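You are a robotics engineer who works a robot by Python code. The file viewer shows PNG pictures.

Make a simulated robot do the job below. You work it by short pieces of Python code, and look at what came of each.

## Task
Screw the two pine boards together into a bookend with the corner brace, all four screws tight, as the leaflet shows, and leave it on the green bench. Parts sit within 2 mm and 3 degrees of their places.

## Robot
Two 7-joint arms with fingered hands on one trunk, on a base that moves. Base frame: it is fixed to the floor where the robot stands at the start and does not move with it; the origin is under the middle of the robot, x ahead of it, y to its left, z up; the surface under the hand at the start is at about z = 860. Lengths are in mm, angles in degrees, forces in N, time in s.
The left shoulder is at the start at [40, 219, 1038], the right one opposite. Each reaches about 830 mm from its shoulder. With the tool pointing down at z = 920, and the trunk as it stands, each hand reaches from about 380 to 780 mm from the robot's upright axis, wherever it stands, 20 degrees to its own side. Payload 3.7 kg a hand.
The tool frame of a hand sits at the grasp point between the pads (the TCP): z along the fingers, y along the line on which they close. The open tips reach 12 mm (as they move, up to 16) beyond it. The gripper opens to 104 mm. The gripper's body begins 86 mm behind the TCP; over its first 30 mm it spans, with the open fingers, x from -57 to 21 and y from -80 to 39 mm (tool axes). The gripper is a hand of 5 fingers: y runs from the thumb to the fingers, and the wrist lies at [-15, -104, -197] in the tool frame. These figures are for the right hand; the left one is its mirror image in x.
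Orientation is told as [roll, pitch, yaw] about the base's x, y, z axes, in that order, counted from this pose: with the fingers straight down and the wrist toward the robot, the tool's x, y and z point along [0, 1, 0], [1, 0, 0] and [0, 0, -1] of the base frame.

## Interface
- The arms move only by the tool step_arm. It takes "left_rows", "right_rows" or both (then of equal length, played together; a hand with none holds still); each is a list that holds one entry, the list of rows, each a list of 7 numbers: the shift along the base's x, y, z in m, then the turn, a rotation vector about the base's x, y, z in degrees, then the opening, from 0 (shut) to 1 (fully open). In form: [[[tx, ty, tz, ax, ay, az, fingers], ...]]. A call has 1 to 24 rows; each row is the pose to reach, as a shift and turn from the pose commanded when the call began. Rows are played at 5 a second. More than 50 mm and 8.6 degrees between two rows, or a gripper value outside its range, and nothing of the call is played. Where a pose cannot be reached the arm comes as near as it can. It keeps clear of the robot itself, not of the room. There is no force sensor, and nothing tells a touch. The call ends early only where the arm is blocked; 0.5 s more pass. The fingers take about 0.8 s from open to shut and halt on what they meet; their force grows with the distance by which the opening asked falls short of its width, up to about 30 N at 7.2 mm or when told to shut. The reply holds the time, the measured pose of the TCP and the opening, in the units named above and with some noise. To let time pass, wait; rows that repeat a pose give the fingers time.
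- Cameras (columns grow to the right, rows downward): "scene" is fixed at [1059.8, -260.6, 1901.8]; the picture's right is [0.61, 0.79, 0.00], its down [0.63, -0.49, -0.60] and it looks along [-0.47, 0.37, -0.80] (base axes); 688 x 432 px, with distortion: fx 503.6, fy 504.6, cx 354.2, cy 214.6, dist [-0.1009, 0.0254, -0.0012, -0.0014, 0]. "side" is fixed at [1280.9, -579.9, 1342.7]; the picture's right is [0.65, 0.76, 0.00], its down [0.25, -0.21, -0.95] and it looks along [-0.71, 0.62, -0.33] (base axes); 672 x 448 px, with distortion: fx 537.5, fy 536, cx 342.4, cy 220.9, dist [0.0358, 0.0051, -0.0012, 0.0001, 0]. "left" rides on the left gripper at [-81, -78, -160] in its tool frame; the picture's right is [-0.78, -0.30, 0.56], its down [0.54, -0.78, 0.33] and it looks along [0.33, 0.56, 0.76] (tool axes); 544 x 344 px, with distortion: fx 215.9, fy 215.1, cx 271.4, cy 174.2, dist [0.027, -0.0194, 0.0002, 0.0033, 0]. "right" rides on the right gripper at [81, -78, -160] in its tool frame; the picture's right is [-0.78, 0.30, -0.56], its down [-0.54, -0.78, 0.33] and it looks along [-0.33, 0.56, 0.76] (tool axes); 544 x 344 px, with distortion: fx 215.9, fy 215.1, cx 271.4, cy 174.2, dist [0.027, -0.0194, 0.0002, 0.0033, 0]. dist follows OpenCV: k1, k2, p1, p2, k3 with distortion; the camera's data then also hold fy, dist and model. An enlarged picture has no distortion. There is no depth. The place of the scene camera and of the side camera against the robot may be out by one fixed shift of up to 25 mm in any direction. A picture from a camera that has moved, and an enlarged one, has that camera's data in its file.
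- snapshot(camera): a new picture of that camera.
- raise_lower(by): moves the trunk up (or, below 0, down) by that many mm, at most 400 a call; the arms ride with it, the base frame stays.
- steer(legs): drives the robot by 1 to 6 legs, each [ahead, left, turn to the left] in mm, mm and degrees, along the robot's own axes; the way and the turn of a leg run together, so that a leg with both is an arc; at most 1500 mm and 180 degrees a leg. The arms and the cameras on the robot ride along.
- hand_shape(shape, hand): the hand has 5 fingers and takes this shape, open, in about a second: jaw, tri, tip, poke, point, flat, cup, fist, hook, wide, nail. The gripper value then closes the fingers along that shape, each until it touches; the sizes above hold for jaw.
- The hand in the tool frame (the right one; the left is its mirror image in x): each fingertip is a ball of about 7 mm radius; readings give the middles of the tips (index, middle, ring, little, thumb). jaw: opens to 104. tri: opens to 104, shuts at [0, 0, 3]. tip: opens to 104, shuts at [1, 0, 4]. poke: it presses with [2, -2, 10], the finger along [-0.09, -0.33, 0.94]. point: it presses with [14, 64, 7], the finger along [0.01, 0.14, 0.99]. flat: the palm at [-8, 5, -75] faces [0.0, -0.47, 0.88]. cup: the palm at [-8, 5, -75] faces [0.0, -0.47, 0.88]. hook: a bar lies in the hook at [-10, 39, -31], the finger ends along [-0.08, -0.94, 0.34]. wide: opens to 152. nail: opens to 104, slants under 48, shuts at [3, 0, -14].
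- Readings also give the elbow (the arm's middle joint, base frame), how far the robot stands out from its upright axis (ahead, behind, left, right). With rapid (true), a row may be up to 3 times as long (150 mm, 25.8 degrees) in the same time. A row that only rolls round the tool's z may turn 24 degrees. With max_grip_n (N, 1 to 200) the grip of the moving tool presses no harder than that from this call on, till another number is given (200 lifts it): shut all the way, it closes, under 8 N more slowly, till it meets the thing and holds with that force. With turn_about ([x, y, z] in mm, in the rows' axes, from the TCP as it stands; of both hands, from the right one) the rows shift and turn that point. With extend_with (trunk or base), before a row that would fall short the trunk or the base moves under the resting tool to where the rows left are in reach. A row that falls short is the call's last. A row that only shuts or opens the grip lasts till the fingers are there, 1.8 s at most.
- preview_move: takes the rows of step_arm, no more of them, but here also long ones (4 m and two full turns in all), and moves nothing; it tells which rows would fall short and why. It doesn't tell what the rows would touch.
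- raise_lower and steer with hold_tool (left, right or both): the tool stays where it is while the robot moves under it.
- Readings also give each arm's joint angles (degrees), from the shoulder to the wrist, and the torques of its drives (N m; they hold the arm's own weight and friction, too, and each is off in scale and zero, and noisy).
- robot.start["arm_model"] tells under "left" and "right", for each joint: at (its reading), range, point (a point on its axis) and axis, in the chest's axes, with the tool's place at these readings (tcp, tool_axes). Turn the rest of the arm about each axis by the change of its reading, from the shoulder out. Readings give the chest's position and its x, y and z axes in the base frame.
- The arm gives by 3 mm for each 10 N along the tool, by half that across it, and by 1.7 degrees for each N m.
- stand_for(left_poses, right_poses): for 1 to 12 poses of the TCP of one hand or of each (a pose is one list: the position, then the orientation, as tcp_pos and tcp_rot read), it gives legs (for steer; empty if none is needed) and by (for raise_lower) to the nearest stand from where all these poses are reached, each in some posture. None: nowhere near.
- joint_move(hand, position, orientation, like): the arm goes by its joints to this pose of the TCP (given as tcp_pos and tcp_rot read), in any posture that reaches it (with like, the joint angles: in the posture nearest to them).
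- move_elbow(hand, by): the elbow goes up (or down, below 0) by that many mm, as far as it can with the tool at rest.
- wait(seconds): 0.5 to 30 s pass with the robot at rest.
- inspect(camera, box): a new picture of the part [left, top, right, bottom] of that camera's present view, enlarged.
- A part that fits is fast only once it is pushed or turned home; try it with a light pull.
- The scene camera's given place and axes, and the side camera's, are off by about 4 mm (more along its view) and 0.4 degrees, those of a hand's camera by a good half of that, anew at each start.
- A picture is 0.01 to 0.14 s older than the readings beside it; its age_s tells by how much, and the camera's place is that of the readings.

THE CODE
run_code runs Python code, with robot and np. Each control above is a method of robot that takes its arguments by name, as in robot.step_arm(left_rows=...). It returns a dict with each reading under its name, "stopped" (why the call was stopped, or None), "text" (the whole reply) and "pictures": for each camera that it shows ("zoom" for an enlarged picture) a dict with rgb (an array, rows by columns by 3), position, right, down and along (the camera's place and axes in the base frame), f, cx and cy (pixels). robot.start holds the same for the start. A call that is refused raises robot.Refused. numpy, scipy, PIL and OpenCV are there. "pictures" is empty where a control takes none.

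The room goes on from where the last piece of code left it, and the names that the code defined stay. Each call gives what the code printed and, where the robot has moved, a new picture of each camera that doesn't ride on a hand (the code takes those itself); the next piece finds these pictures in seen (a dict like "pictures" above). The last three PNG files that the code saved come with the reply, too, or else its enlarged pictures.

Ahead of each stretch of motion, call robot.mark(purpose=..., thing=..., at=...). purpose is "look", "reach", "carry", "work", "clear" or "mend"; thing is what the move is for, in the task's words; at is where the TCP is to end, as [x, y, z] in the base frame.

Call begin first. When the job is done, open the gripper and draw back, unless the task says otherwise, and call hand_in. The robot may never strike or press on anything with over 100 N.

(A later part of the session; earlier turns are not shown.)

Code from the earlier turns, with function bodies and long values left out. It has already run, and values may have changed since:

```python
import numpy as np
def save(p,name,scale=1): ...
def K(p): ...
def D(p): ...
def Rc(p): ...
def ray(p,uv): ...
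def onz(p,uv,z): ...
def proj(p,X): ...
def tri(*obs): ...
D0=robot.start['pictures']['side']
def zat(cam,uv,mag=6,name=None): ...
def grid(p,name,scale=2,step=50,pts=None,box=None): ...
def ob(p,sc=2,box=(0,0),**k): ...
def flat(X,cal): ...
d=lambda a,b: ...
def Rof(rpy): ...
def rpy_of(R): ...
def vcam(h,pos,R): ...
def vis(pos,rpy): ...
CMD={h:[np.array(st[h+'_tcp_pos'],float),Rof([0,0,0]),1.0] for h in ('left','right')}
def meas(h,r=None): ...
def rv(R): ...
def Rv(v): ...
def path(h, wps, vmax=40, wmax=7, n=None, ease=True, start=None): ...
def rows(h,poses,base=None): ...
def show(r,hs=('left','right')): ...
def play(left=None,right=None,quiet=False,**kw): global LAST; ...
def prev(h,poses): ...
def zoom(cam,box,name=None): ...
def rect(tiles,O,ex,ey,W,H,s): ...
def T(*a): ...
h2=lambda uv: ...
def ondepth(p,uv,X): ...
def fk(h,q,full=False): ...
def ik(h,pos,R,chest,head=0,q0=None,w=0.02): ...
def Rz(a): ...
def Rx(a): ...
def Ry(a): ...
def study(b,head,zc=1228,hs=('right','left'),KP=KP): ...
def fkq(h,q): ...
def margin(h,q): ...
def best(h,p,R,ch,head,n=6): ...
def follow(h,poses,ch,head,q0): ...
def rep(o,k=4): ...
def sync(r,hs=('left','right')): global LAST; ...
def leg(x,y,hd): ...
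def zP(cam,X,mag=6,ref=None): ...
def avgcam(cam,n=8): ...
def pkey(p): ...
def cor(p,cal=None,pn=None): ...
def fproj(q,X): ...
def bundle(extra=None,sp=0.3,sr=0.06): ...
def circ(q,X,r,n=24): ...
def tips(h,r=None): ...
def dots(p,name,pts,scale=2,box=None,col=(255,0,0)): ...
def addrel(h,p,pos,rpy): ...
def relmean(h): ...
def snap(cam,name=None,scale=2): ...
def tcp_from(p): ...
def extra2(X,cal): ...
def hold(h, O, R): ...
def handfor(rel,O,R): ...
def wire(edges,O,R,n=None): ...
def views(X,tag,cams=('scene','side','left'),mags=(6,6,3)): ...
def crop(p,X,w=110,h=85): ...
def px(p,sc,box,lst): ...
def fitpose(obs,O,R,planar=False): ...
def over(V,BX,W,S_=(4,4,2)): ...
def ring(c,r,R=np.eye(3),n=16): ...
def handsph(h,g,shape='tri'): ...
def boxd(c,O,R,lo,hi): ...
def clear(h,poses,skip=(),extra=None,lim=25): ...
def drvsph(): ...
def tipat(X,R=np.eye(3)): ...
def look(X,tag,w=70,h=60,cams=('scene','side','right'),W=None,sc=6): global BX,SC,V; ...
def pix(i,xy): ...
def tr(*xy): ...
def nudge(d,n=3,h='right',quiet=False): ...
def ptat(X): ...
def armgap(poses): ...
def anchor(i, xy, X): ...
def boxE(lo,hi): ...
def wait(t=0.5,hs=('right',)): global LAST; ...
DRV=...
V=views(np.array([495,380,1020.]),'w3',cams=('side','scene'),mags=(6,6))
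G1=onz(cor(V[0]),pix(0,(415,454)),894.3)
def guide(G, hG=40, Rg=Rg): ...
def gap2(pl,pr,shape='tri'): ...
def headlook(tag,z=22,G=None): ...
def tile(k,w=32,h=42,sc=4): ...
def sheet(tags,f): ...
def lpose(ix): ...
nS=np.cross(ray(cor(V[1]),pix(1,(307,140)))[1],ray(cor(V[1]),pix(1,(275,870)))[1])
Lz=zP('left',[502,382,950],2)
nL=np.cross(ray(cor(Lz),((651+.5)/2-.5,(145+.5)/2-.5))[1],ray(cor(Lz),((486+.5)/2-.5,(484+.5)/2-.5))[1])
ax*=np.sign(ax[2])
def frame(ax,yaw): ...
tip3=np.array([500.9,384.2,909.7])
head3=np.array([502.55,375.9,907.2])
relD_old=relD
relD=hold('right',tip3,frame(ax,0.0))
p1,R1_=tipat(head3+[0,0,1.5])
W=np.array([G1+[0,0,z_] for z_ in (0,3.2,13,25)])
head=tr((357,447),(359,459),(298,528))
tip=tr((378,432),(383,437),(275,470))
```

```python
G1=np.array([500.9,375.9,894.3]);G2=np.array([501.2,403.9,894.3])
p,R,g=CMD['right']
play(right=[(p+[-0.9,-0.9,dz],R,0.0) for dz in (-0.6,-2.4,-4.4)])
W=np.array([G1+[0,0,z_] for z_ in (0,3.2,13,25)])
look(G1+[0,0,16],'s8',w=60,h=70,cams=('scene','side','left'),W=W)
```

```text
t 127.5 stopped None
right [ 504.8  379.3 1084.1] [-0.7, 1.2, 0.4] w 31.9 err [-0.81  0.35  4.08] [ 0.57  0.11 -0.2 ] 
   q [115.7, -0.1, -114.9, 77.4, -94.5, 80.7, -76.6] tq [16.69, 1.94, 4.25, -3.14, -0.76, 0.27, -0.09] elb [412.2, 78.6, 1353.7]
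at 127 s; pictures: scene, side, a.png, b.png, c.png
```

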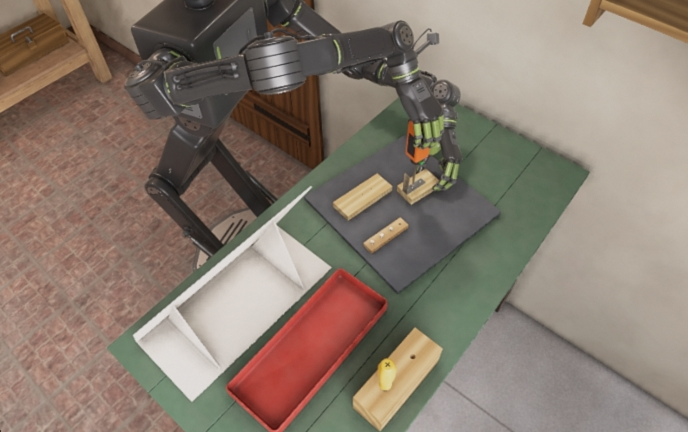

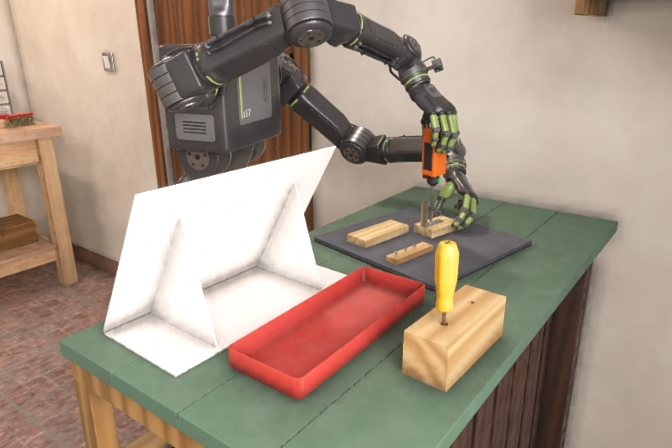

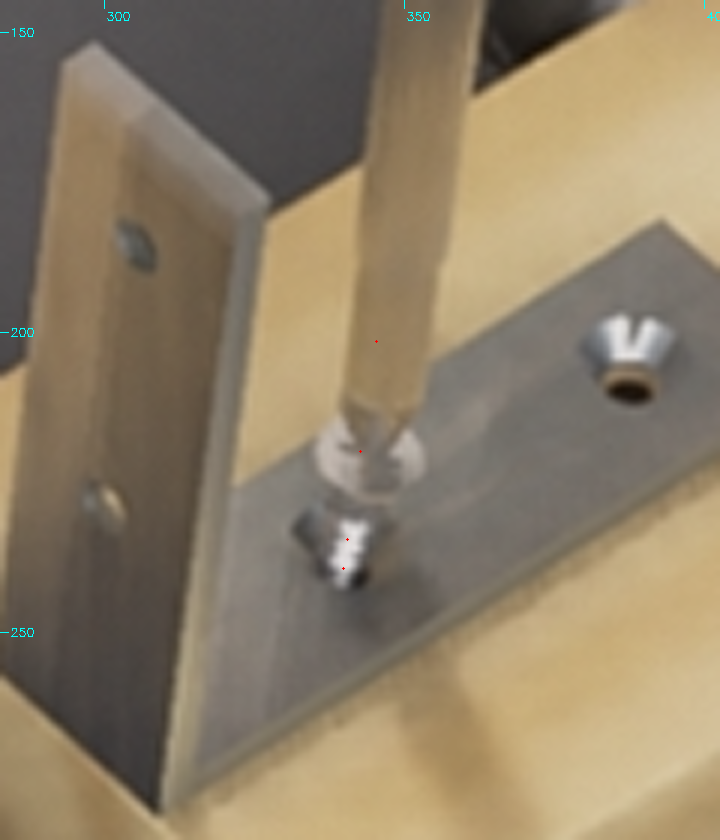

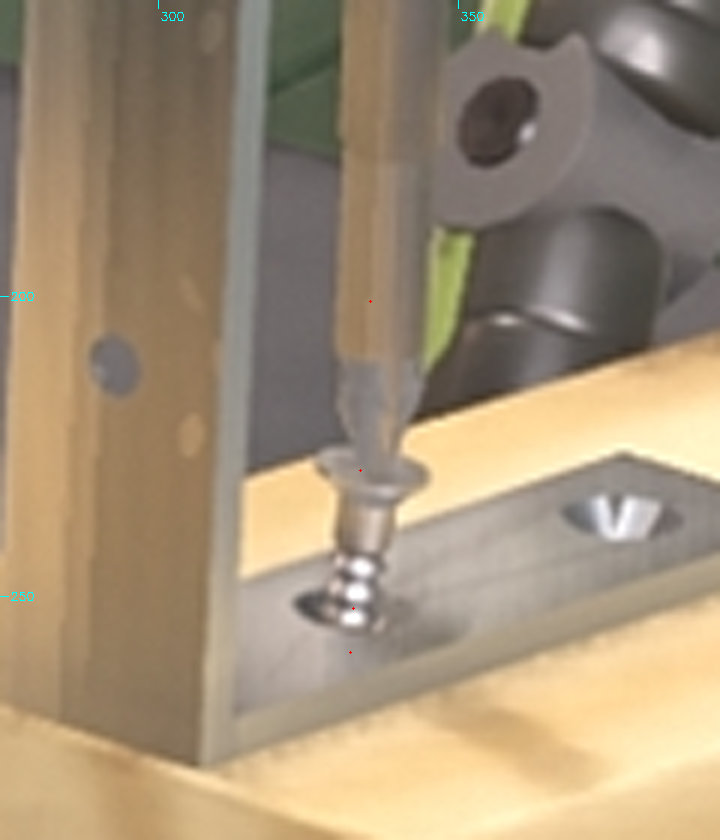

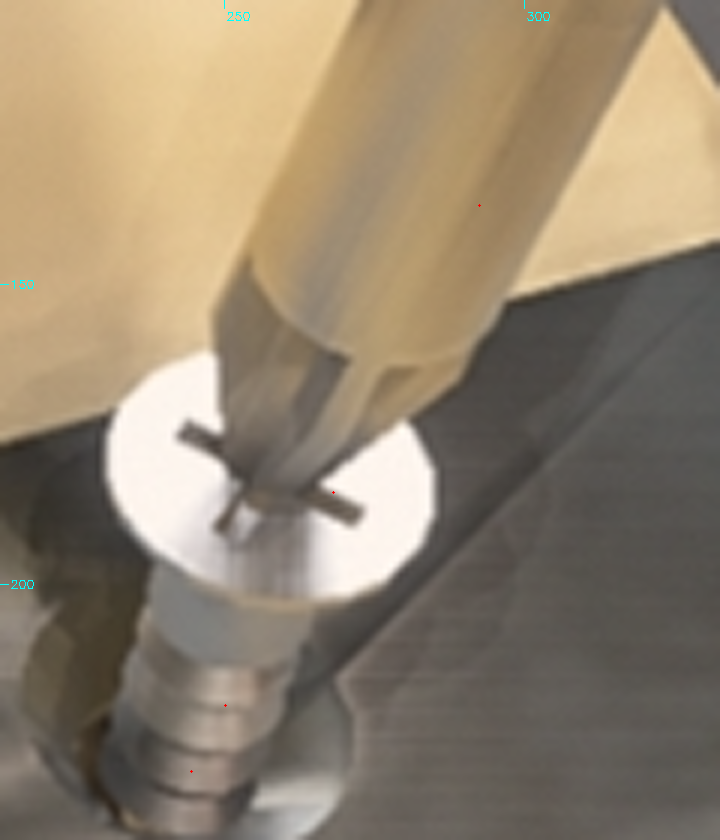

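```python
p,R,g=CMD['right'];cA=p.copy();RA=R
tgt=p+[-0.2,-0.5,-10.5]
robot.mark(purpose='work',thing='drive the first screw',at=[float(x) for x in tgt])
r=play(right=[(p+[-0.2,-0.5,-4],R,0.0),(tgt,R,0.0)])
F=(18.3-r['right_joint torques'][0])/0.47;print('F',F)
Za=zP('side',G1+[0,0,16],6,D0)
r2=robot.wait(seconds=0.5);F2=(18.3-r2['right_joint torques'][0])/0.47;print('F2',F2,r2['right_tcp_pos'],r2['time_s'])
if F2>16 and r2['right_tcp_pos'][2]>1077.5:
    print('no advance; easing')
    play(right=[(p+[0,0,-1],R,0.0)])
look(G1+[0,0,16],'s9',w=60,h=70,cams=('scene','side'),W=W)
dots(Za,'c.png',proj(cor(Za),W),scale=6,box=crop(Za,G1+[0,0,16],60,70))
```

```text
t 128.2 stopped None
right [ 506.5  379.7 1082.2] [-0.8, 0.5, 0.7] w 32.2 err [ 1.09  1.25 12.68] [ 0.47 -0.59  0.11] 
   q [115.3, -0.3, -115.1, 77.0, -95.3, 80.4, -76.7] tq [8.8, 0.16, 0.76, -0.25, 0.75, 0.1, -0.12] elb [413.3, 74.5, 1354.2]
F 20.21276595744681
F2 20.70212765957447 [506.6, 380.0, 1082.1] 129.2
no advance; easing
t 129.9 stopped None
right [ 503.9  379.9 1084.1] [-1.1, 0.9, 0.5] w 32.4 err [-1.71  0.95  5.08] [ 0.17 -0.2  -0.09] 
   q [115.6, -0.4, -114.9, 77.0, -94.7, 80.8, -76.9] tq [16.59, 2.47, 4.25, -2.23, -0.39, 0.31, -0.11] elb [416.9, 78.2, 1354.9]
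at 130 s; pictures: scene, side, a.png, b.png, c.png
```

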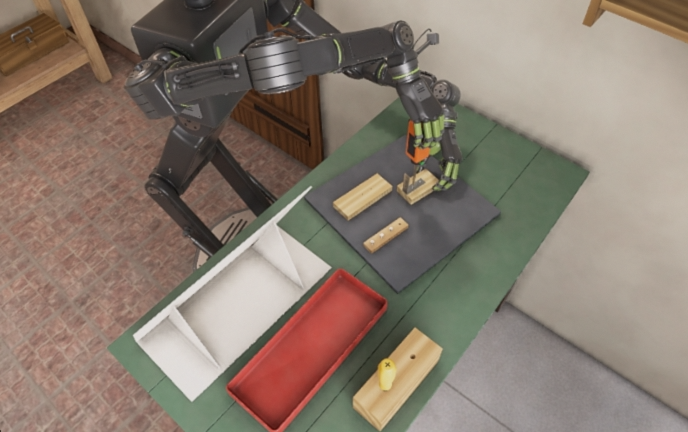

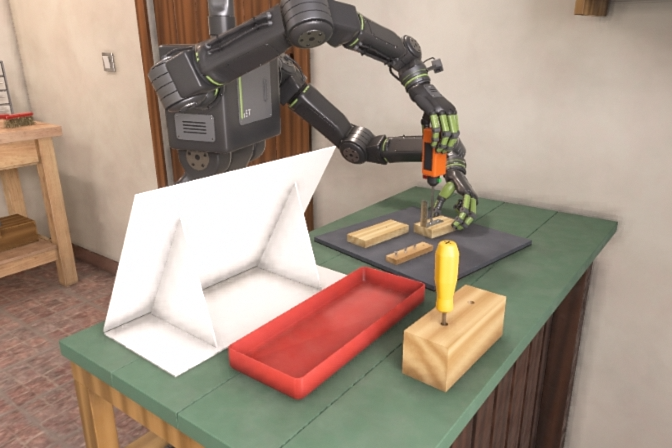

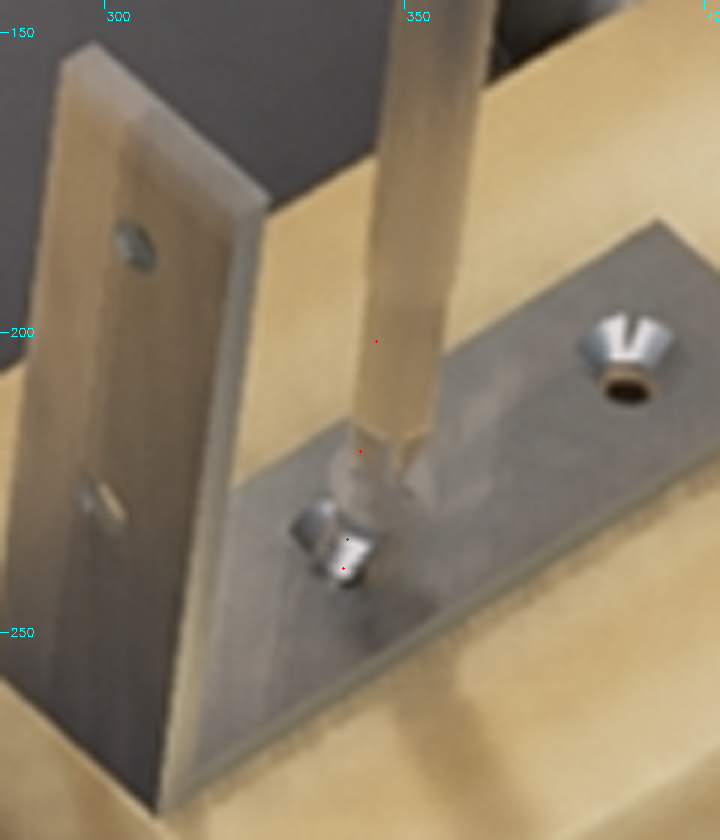

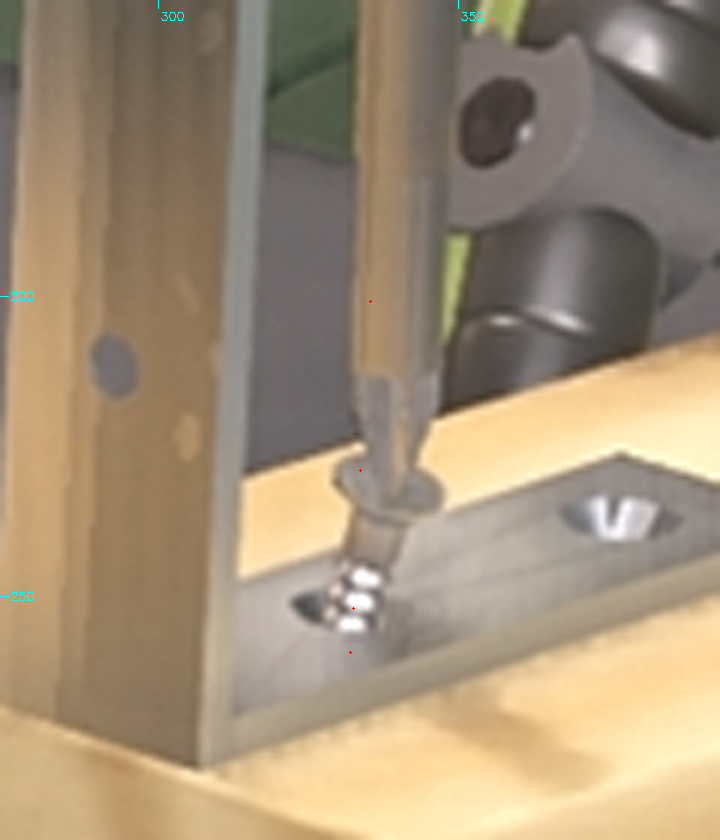

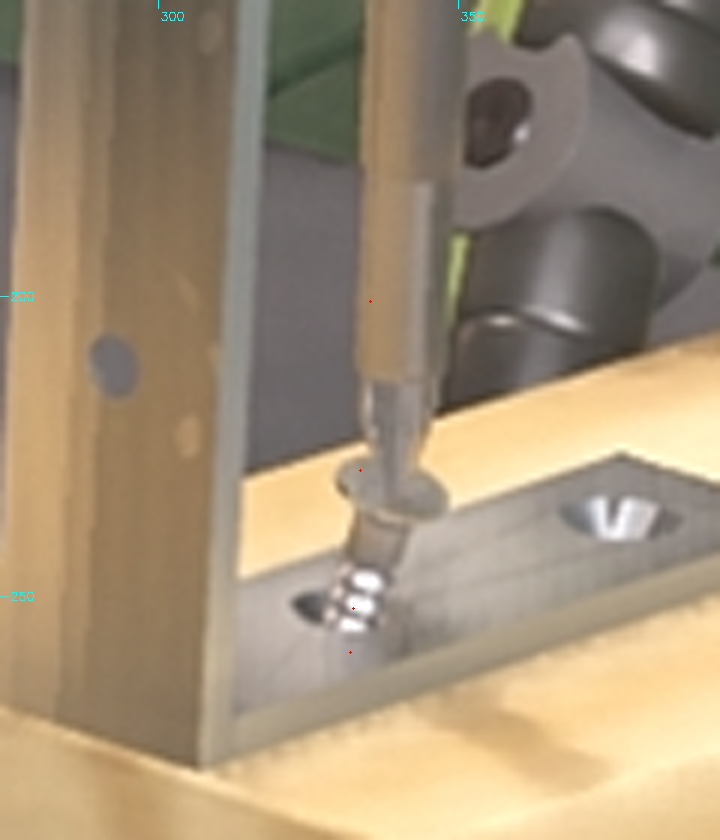

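```python
head=tr((381,484),(389,491));print(head, head[0]-G1)
p,R,g=CMD['right']
d=G1[:2]-head[0][:2]
tgt=p+[d[0]*0.9,d[1]*0.9,1.5]
robot.mark(purpose='mend',thing='stand the first screw upright again',at=[float(x) for x in tgt])
r=play(right=path('right',[(tgt,R,0.0)],n=3,ease=False))
print('F',(18.3-r['right_joint torques'][0])/0.47)
look(G1+[0,0,16],'t1',w=60,h=70,cams=('scene','side','left'),W=W)
```

```text
(array([503.84, 375.4 , 906.69]), [0.0, 0.0]) [ 2.94 -0.5  12.39]
t 130.9 stopped None
right [ 501.7  379.1 1084.2] [-1.2, 0.9, 0.5] w 32.7 err [-1.27 -0.3   3.68] [ 0.07 -0.2  -0.08] 
   q [115.8, -0.4, -114.8, 77.7, -94.6, 81.1, -76.4] tq [17.06, 2.73, 4.85, -2.76, -0.71, 0.2, 0.01] elb [408.3, 78.5, 1354.0]
F 2.63829787234043
at 131 s; pictures: scene, side, a.png, b.png, c.png
```

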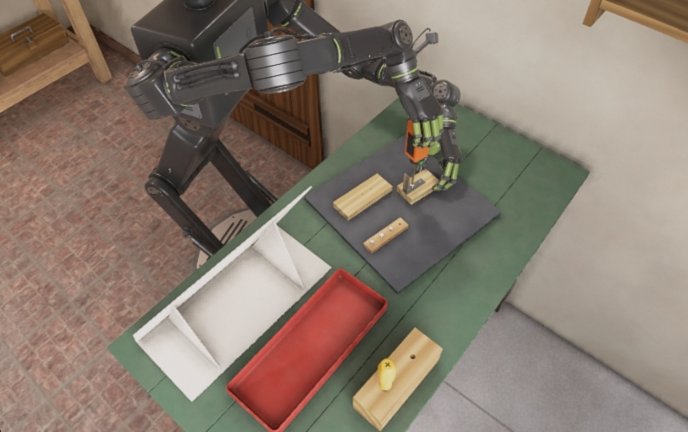

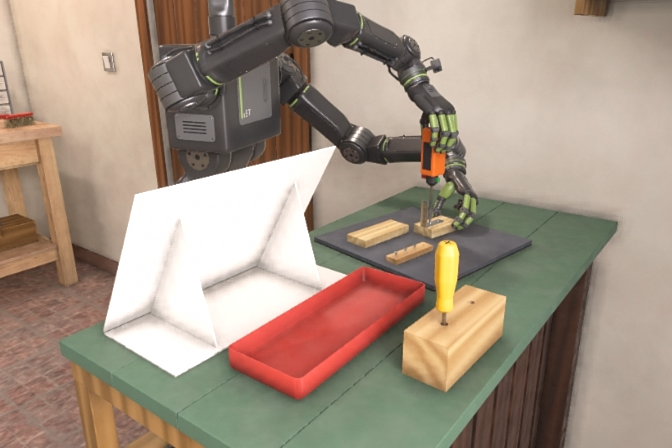

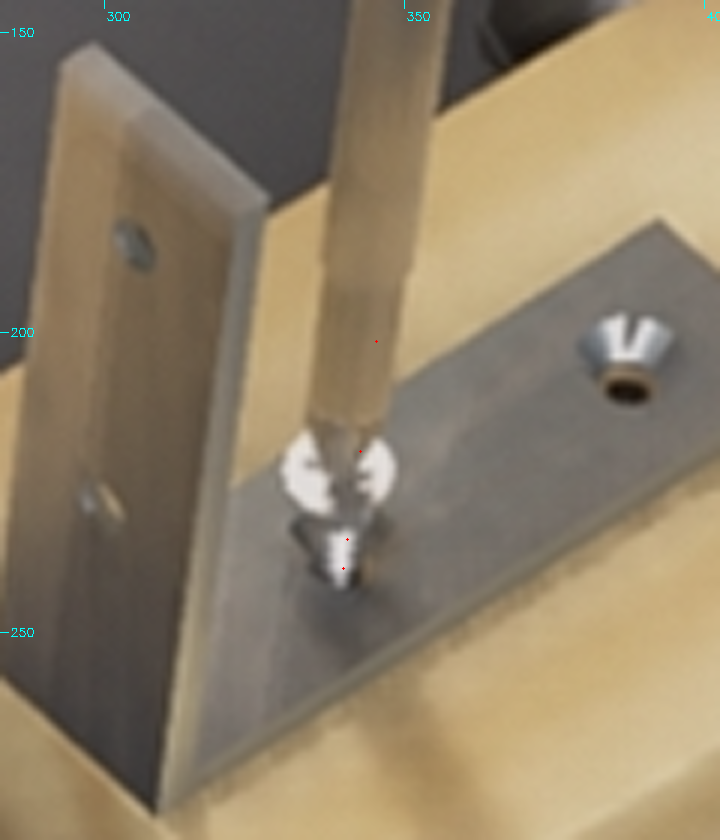

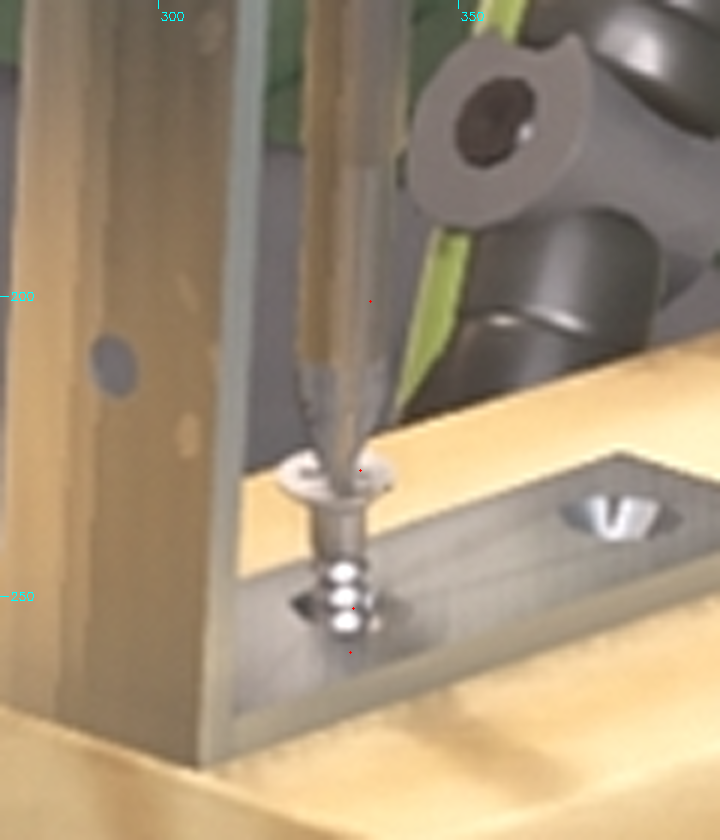

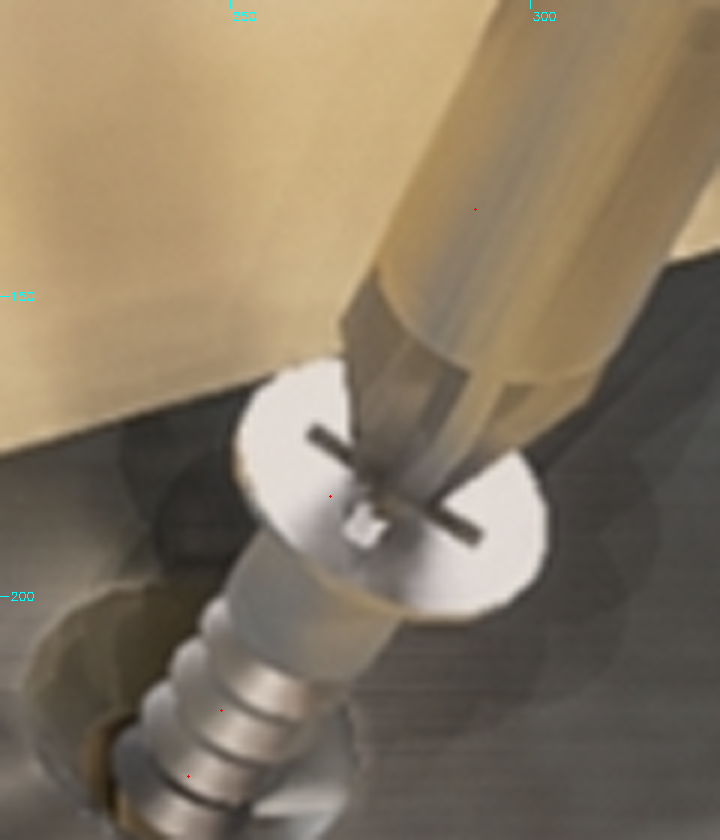

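```python
print(tr((339,472),(335,477),(391,487))[0]-G1)
Rc_=Rof([-31,0,0])
Cp=G1+[0.7,2.6-1.5,35]
pl,Rl,gl=CMD['left']
pL=[(pl,Rl,0.55),(pl,Rl,0.68)]+path('left',[(pl+[0,-2,24],Rl,0.68),(Cp+[0,18,0],Rof([-33,0,0]),0.38),(Cp,Rc_,0.14)],vmax=25,wmax=5,start=(pl,Rl,0.68))
for i in range(2,len(pL)): gap2([pL[i]],[tuple(CMD['right'])])
clear('left',pL[3:]);prev('left',pL);print(len(pL),DRV)
```

```text
[-0.02 -2.08 12.63]
gap (np.float64(57.7), 0, (np.int64(9), np.int64(25)))
gap (np.float64(52.6), 0, (np.int64(9), np.int64(26)))
gap (np.float64(29.0), 0, (np.int64(7), np.int64(1)))
gap (np.float64(9.9), 0, (np.int64(0), np.int64(26)))
gap (np.float64(1.0), 0, (np.int64(0), np.int64(26)))
clearance left {'short': (10.8, 0, [9.0, 40.29590918677834, 4.0]), 'brace': (9.5, 3, [-8.0, 14.280000000000001, 4.0])}
every row is in reach
left fingertips at the last pose, as now bent (base frame): [[535.0, 368.0, 931.0], [535.0, 384.0, 923.0], [495.0, 432.0, 973.0], [495.0, 445.0, 971.0], [468.0, 376.0, 927.0]]
7 [[  0.    0.    1.    2. ]
 [  0.    0.   20.    3.5]
 [  0.    0.   40.    3.5]
 [  0.    0.   60.    3.5]
 [  0.    0.   80.    4. ]
 [  0.    0.  100.   15. ]
 [  0.    0.  128.   25. ]
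 [  0.    0.  160.   25. ]
 [  0.    0.  195.   25. ]]
at 131 s; pictures: scene, side
```

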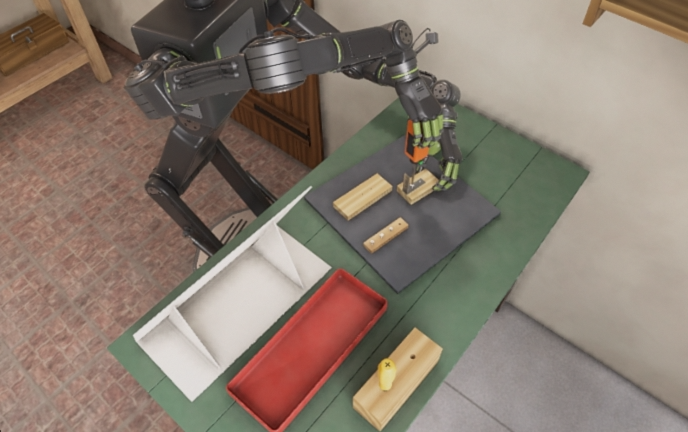

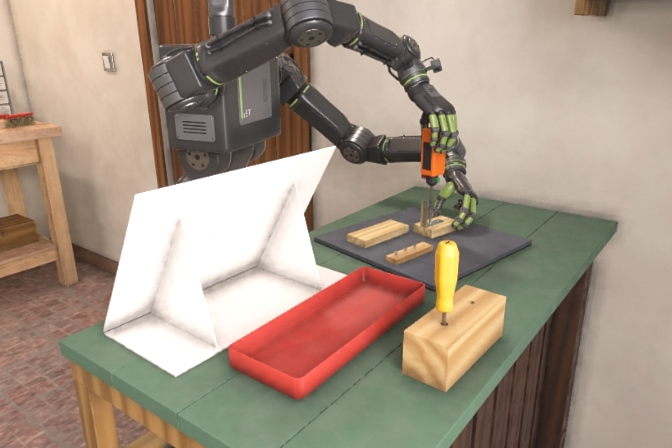

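```python
def gap3(pl,pr,shape='tri'):
    p,R,g=pl;a=handsph('left',g,shape);a=np.c_[p+a[:,:3]@R.T,a[:,3]]
    p,R,g=pr;b=np.vstack([handsph('right',0.33,'jaw'),drvsph()[5:]]);b=np.c_[p+b[:,:3]@R.T,b[:,3]]
    dd=np.linalg.norm(a[:,None,:3]-b[None,:,:3],axis=2)-a[:,None,3]-b[None,:,3]
    o=np.dstack(np.unravel_index(np.argsort(dd.ravel())[:4],dd.shape))[0]
    return [(round(float(dd[i,j]),1),int(i),int(j)) for i,j in o]
pr,Rr,_=CMD['right']
for roll in (-31,-34):
  for yaw in (0,-10,-20):
    print(roll,yaw,gap3((Cp,Rof([roll,0,yaw]),0.02),(pr+[0,0,0],Rr,0)),gap3((Cp,Rof([roll,0,yaw]),0.02),(pr+[0,0,-8],Rr,0)))
```

```text
-31 0 [(6.7, 4, 26), (10.1, 7, 1), (10.2, 7, 2), (13.9, 4, 25)] [(4.8, 4, 26), (7.0, 7, 2), (7.4, 7, 3), (11.6, 7, 1)]
-31 -10 [(7.1, 4, 26), (11.7, 7, 1), (11.8, 7, 2), (14.3, 4, 25)] [(5.2, 4, 26), (8.7, 7, 2), (9.6, 7, 3), (13.1, 7, 1)]
-31 -20 [(7.5, 4, 26), (14.6, 4, 25), (14.7, 7, 1), (14.9, 7, 2)] [(5.6, 4, 26), (12.0, 7, 2), (13.7, 7, 3), (15.9, 4, 25)]
-34 0 [(11.9, 4, 26), (12.9, 7, 1), (13.3, 7, 2), (17.4, 7, 3)] [(9.7, 4, 26), (10.1, 7, 2), (10.4, 7, 3), (14.2, 7, 1)]
-34 -10 [(12.3, 4, 26), (15.4, 7, 1), (15.9, 7, 2), (18.2, 4, 25)] [(10.1, 4, 26), (12.9, 7, 2), (13.9, 7, 3), (16.7, 7, 1)]
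-34 -20 [(12.6, 4, 26), (18.6, 4, 25), (19.2, 7, 1), (19.8, 7, 2)] [(10.4, 4, 26), (17.0, 7, 2), (18.9, 7, 3), (19.2, 12, 26)]
at 131 s; pictures: none, as the robot has not moved
```

```python
Rc_=Rof([-32,0,-12])
Cp=G1+[1.2,3.0-1.5,35]
pl,Rl,gl=CMD['left']
pL=[(pl,Rl,0.55),(pl,Rl,0.68)]+path('left',[(pl+[0,-2,24],Rl,0.68),(Cp+[3.5,18,0],Rof([-34,0,-10]),0.38),(Cp,Rc_,0.14)],vmax=25,wmax=5,start=(pl,Rl,0.68))
prev('left',pL)
robot.mark(purpose='reach',thing='guide the driver shaft over the first screw',at=[float(x) for x in Cp])
play(left=pL)
print(np.round(tips('left'),1))
look(G1+[0,0,24],'t2',w=60,h=70,cams=('scene','side','left'),W=np.vstack([W,tips('left')[[0,1,4]]]))
```

```text
every row is in reach
left fingertips at the last pose, as now bent (base frame): [[533.0, 361.0, 931.0], [536.0, 376.0, 922.0], [507.0, 433.0, 972.0], [510.0, 446.0, 969.0], [469.0, 383.0, 927.0]]
t 133.6 stopped None
left [501.3 376.3 928.3] [-32.0, -0.1, -12.2] w 19.0 err [-0.8 -1.1 -1. ] [-0.02 -0.1  -0.2 ] 
   q [47.6, 14.9, -34.0, 69.9, 71.3, -73.7, -4.7] tq [11.17, 0.13, 4.21, 4.03, 0.5, 0.72, -0.02] elb [135.6, 486.0, 1032.6]
[[511.5 365.7 930. ]
 [514.4 379.1 921.5]
 [504.9 426.9 962.8]
 [507.8 439.2 961.7]
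 [486.1 377.5 927.2]]
at 134 s; pictures: scene, side, a.png, b.png, c.png
```

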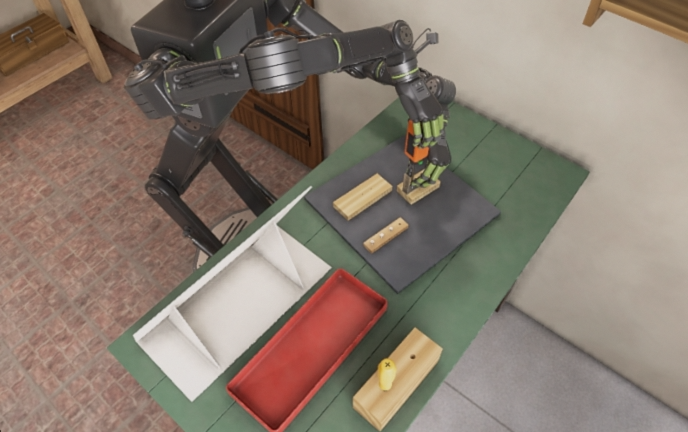

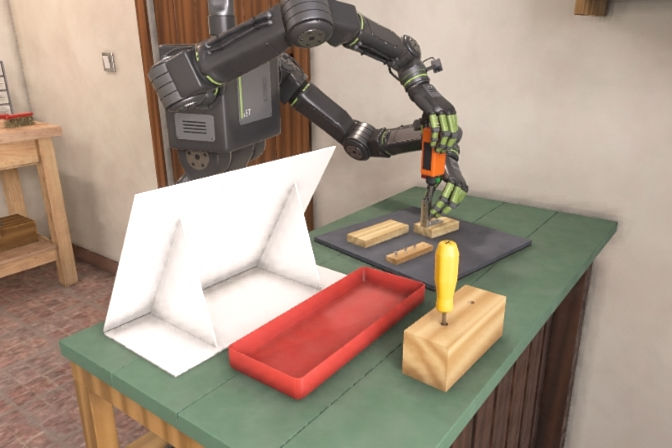

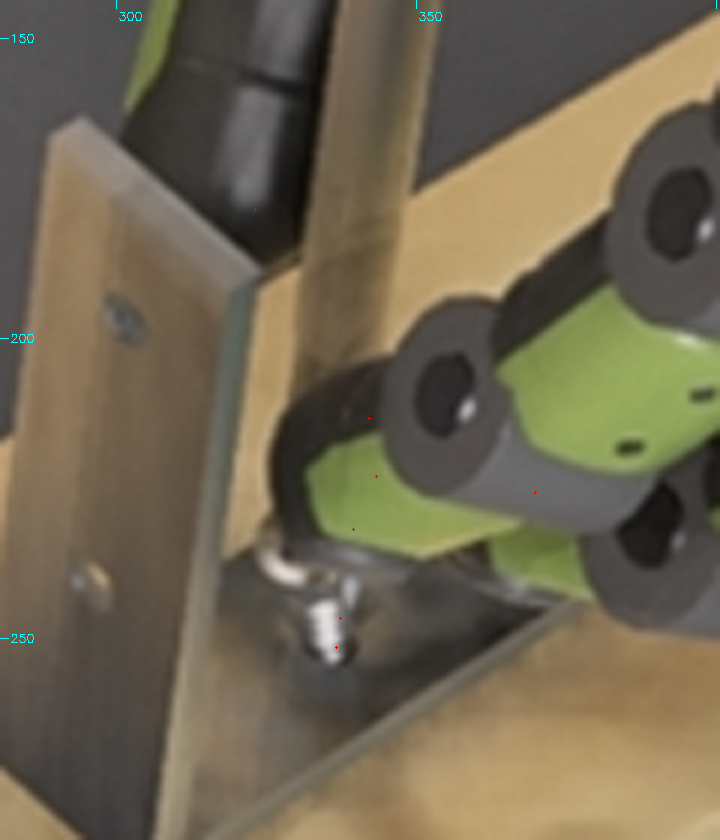

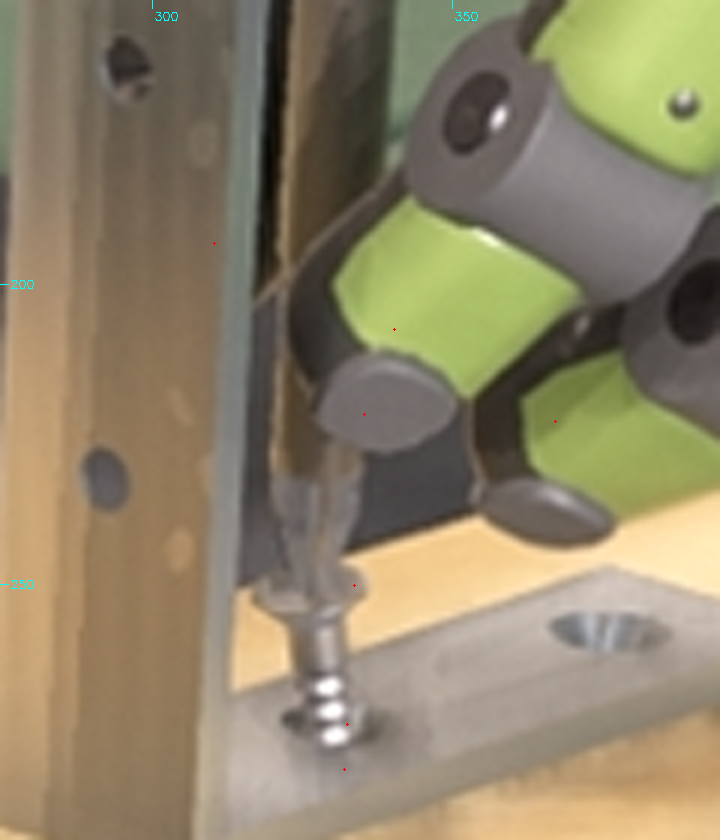

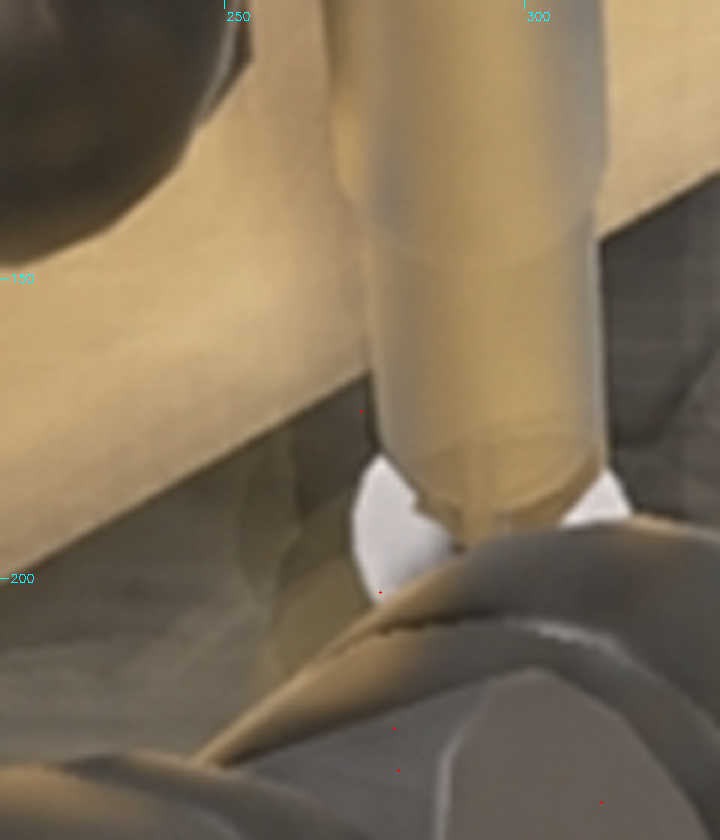

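```python
robot.mark(purpose='work',thing='steady the driver shaft over the first screw',at=[float(x) for x in Cp+[-0.8,2,0]])
q0_=Cp+[-0.8,-0.3,0]
pL=[(q0_,Rc_,0.08),(q0_,Rc_,0.04),(q0_,Rc_,0.012),(q0_,Rc_,0.012),(q0_+[0,1.1,0],Rc_,0.012),(q0_+[0,2.2,0],Rc_,0.012)]
r=play(left=pL)
print(r['left_fingertips']);print(np.round(tips('left'),1));print('F',(18.3-r['right_joint torques'][0])/0.47)
look(G1+[0,0,22],'t3',w=60,h=70,cams=('scene','side','left'),W=np.vstack([W,tips('left')[[0,1,4]]]))
```

```text
t 135.7 stopped None
left [500.1 379.9 930.3] [-32.1, -0.2, -12.1] w 4.0 err [-1.2  0.6  1. ] [-0.14 -0.17 -0.1 ] 
   q [47.6, 15.1, -33.8, 69.8, 71.6, -73.8, -5.0] tq [11.4, 1.94, 3.72, 3.7, 0.19, 0.71, -0.13] elb [132.4, 485.7, 1031.8]
[[-9.1, 9.9, 4.3], [9.1, 1.5, 1.6], [24.5, -5.5, -66.5], [37.3, -5.5, -70.3], [-0.7, -4.2, 1.6]]
[[507.7 368.1 931.5]
 [503.  386.3 924.1]
 [506.3 435.9 973.6]
 [509.  448.5 970. ]
 [495.7 379.4 929.3]]
F 3.085106382978722
at 136 s; pictures: scene, side, a.png, b.png, c.png
```

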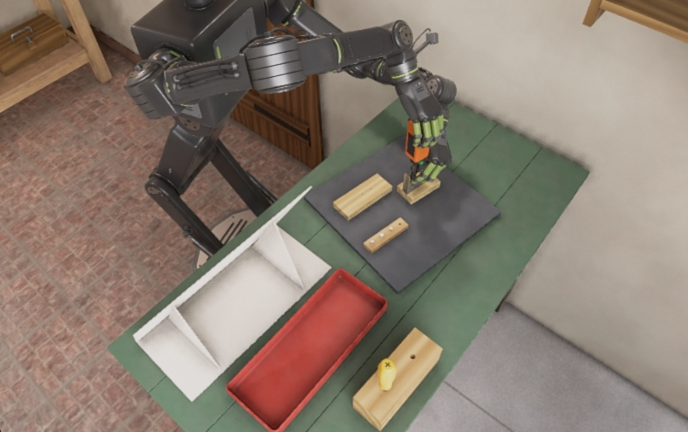

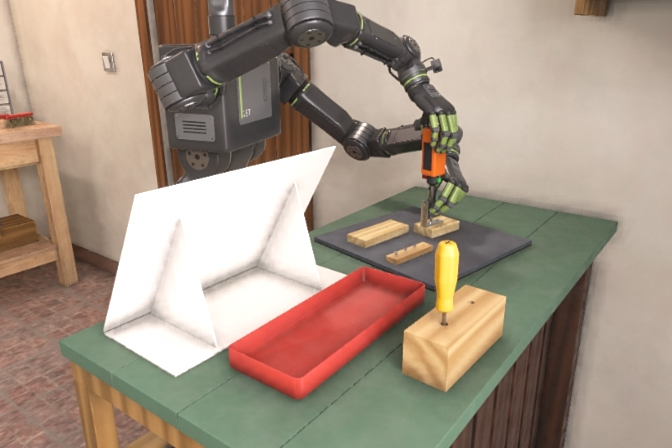

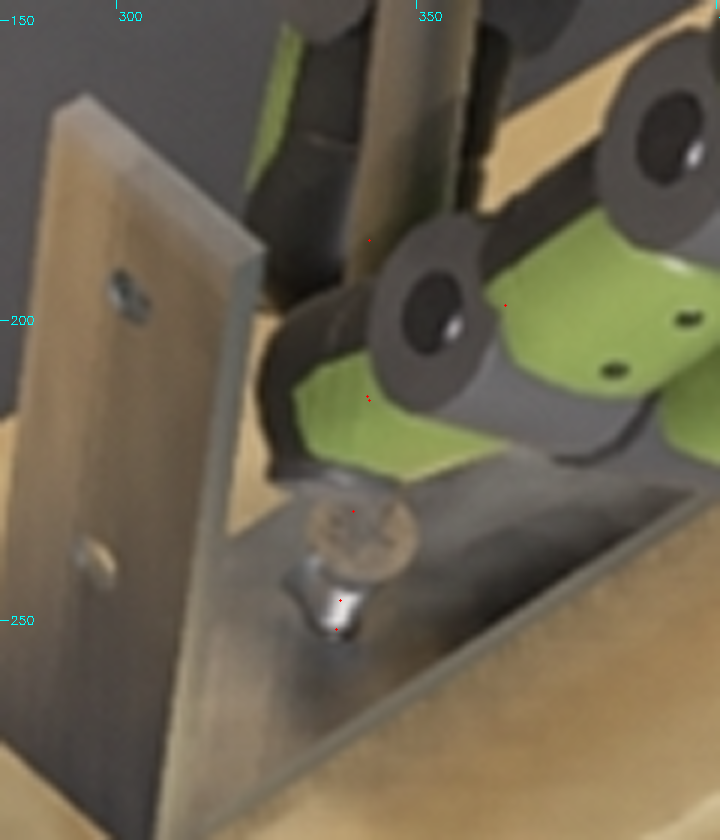

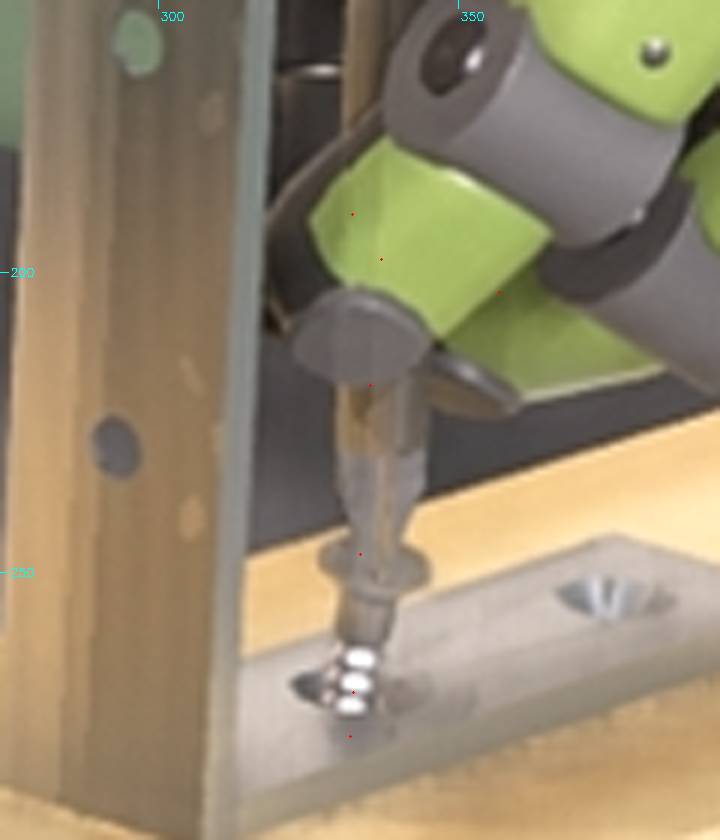

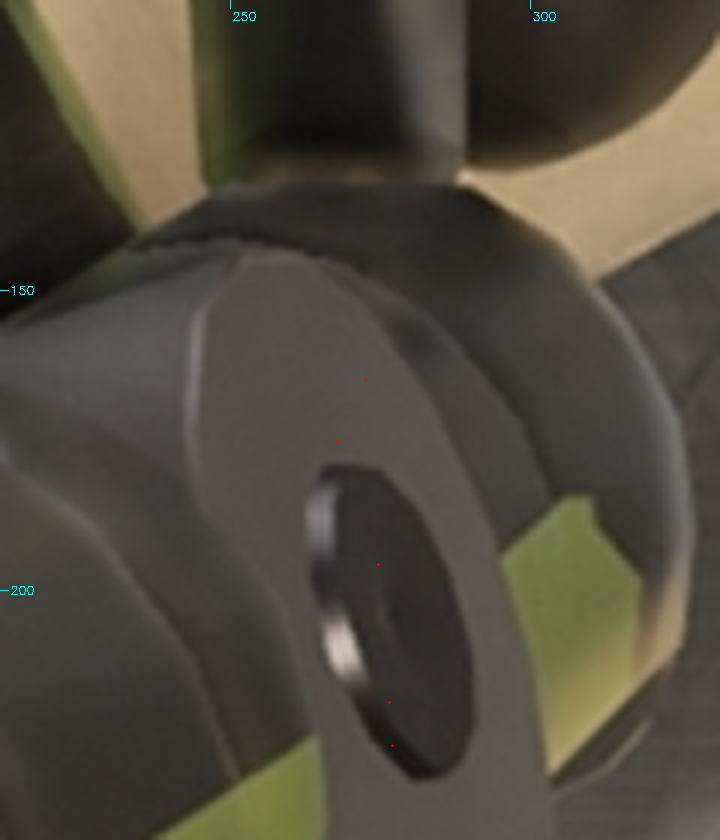

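```python
hd=tr((362,535),(375,567))[0];print(hd-G1, 'csk2',tr(None,(617,596)) if False else '')
d=np.r_[(G1[:2]+[-0.5,0])-hd[:2],0];print(d)
pl,Rl,gl=CMD['left'];pr,Rr,_=CMD['right']
robot.mark(purpose='mend',thing='stand the first screw upright again',at=[float(x) for x in pr+d])
r=play(left=path('left',[(pl+d,Rl,gl)],n=3,ease=False),right=path('right',[(pr+d*[0.6,1,0],Rr,0.0)],n=3,ease=False))
print(r['left_fingertips']);print('F',(18.3-r['right_joint torques'][0])/0.47)
look(G1+[0,0,22],'t4',w=60,h=70,cams=('scene','side'),W=W)
```

```text
[ 1.98 -0.84 12.79] csk2 
[-2.48  0.84  0.  ]
t 136.8 stopped None
left [497.1 380.7 928.5] [-32.1, -0.1, -12.1] w 3.1 err [-1.72  0.56 -0.8 ] [-0.12 -0.08 -0.1 ] 
   q [47.3, 15.5, -33.7, 70.4, 71.6, -74.0, -4.8] tq [11.55, 0.27, 3.92, 4.89, 0.29, 1.16, -0.09] elb [130.7, 486.2, 1027.8]
right [ 500.6  379.8 1082.7] [-1.0, 0.7, 0.6] w 32.4 err [-0.88 -0.45  2.18] [ 0.27 -0.4   0.01] 
   q [115.7, -0.5, -114.8, 77.7, -94.7, 81.0, -76.1] tq [16.19, 1.58, 4.38, -2.75, -0.49, 0.28, -0.11] elb [412.0, 81.6, 1357.8]
[[-9.0, 8.1, 3.5], [9.9, 1.0, -0.1], [25.0, -3.6, -65.4], [37.3, -5.5, -70.3], [-1.1, -1.4, 0.4]]
F 4.489361702127659
at 137 s; pictures: scene, side, a.png, b.png
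```

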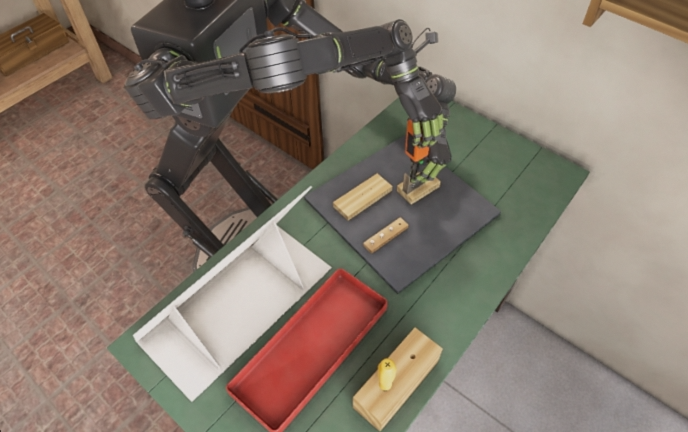

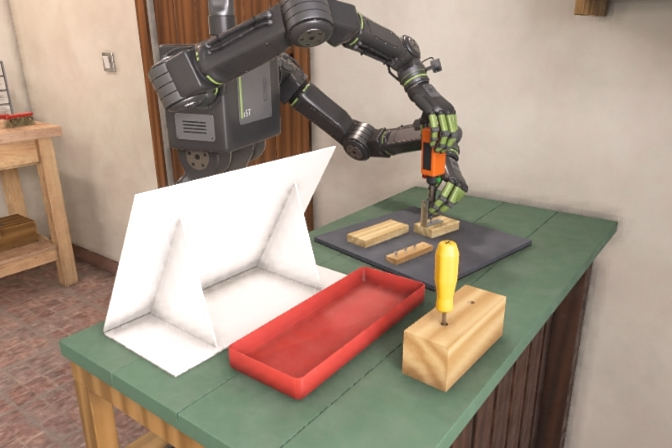

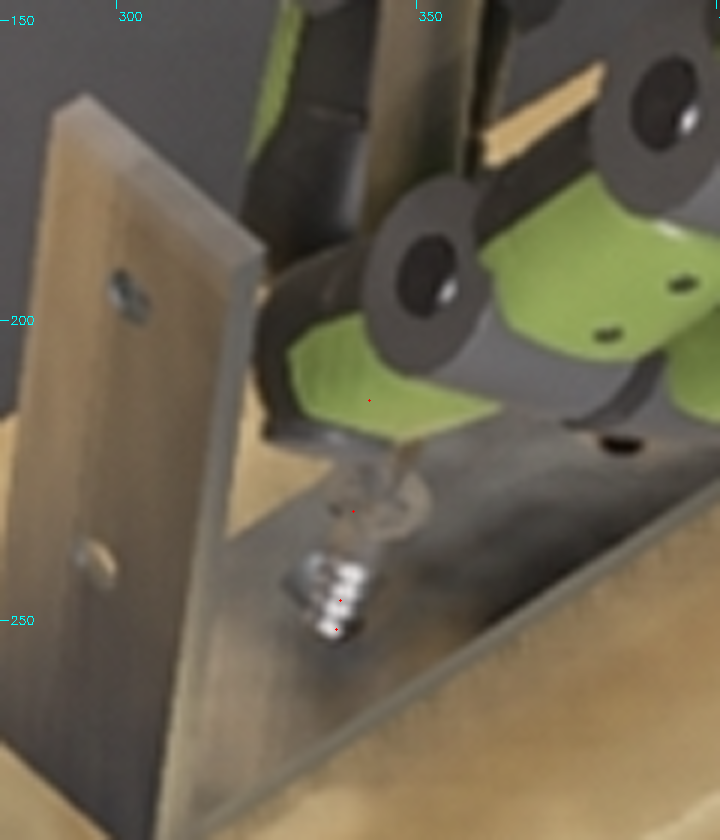

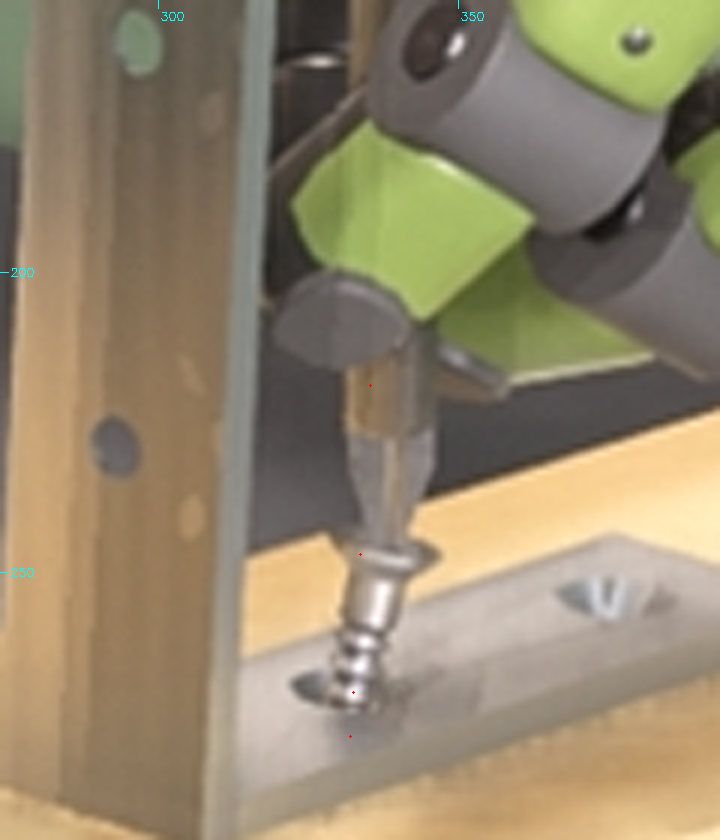

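```python
hd=tr((378,497),(385,549))[0];print(hd-G1)
pl,Rl,gl=CMD['left']
d=np.array([-1.4,-3.6,0.3])
r=play(left=[(pl+d*k,Rl,gl) for k in (0.35,0.6,0.78,0.9,1.0)])
print(r['left_fingertips']);print('F',(18.3-r['right_joint torques'][0])/0.47)
look(G1+[0,0,22],'t5',w=60,h=70,cams=('scene','side'),W=W)
```

```text
[ 0.07  2.41 12.84]
t 139.0 stopped None
left [495.6 377.2 931.1] [-32.1, 0.3, -12.1] w 0.0 err [-1.82  0.66  1.5 ] [-0.04  0.31 -0.1 ] 
   q [47.2, 15.6, -34.0, 71.4, 71.2, -74.2, -3.8] tq [12.91, 0.11, 5.16, 5.55, 0.78, 1.55, -0.12] elb [129.5, 486.2, 1029.8]
[[-8.4, 4.5, 1.0], [9.7, -12.9, -5.8], [25.0, -3.6, -65.4], [37.3, -5.5, -70.3], [-1.4, 5.9, -2.0]]
F 5.1489361702127665
at 139 s; pictures: scene, side, a.png, b.png
```

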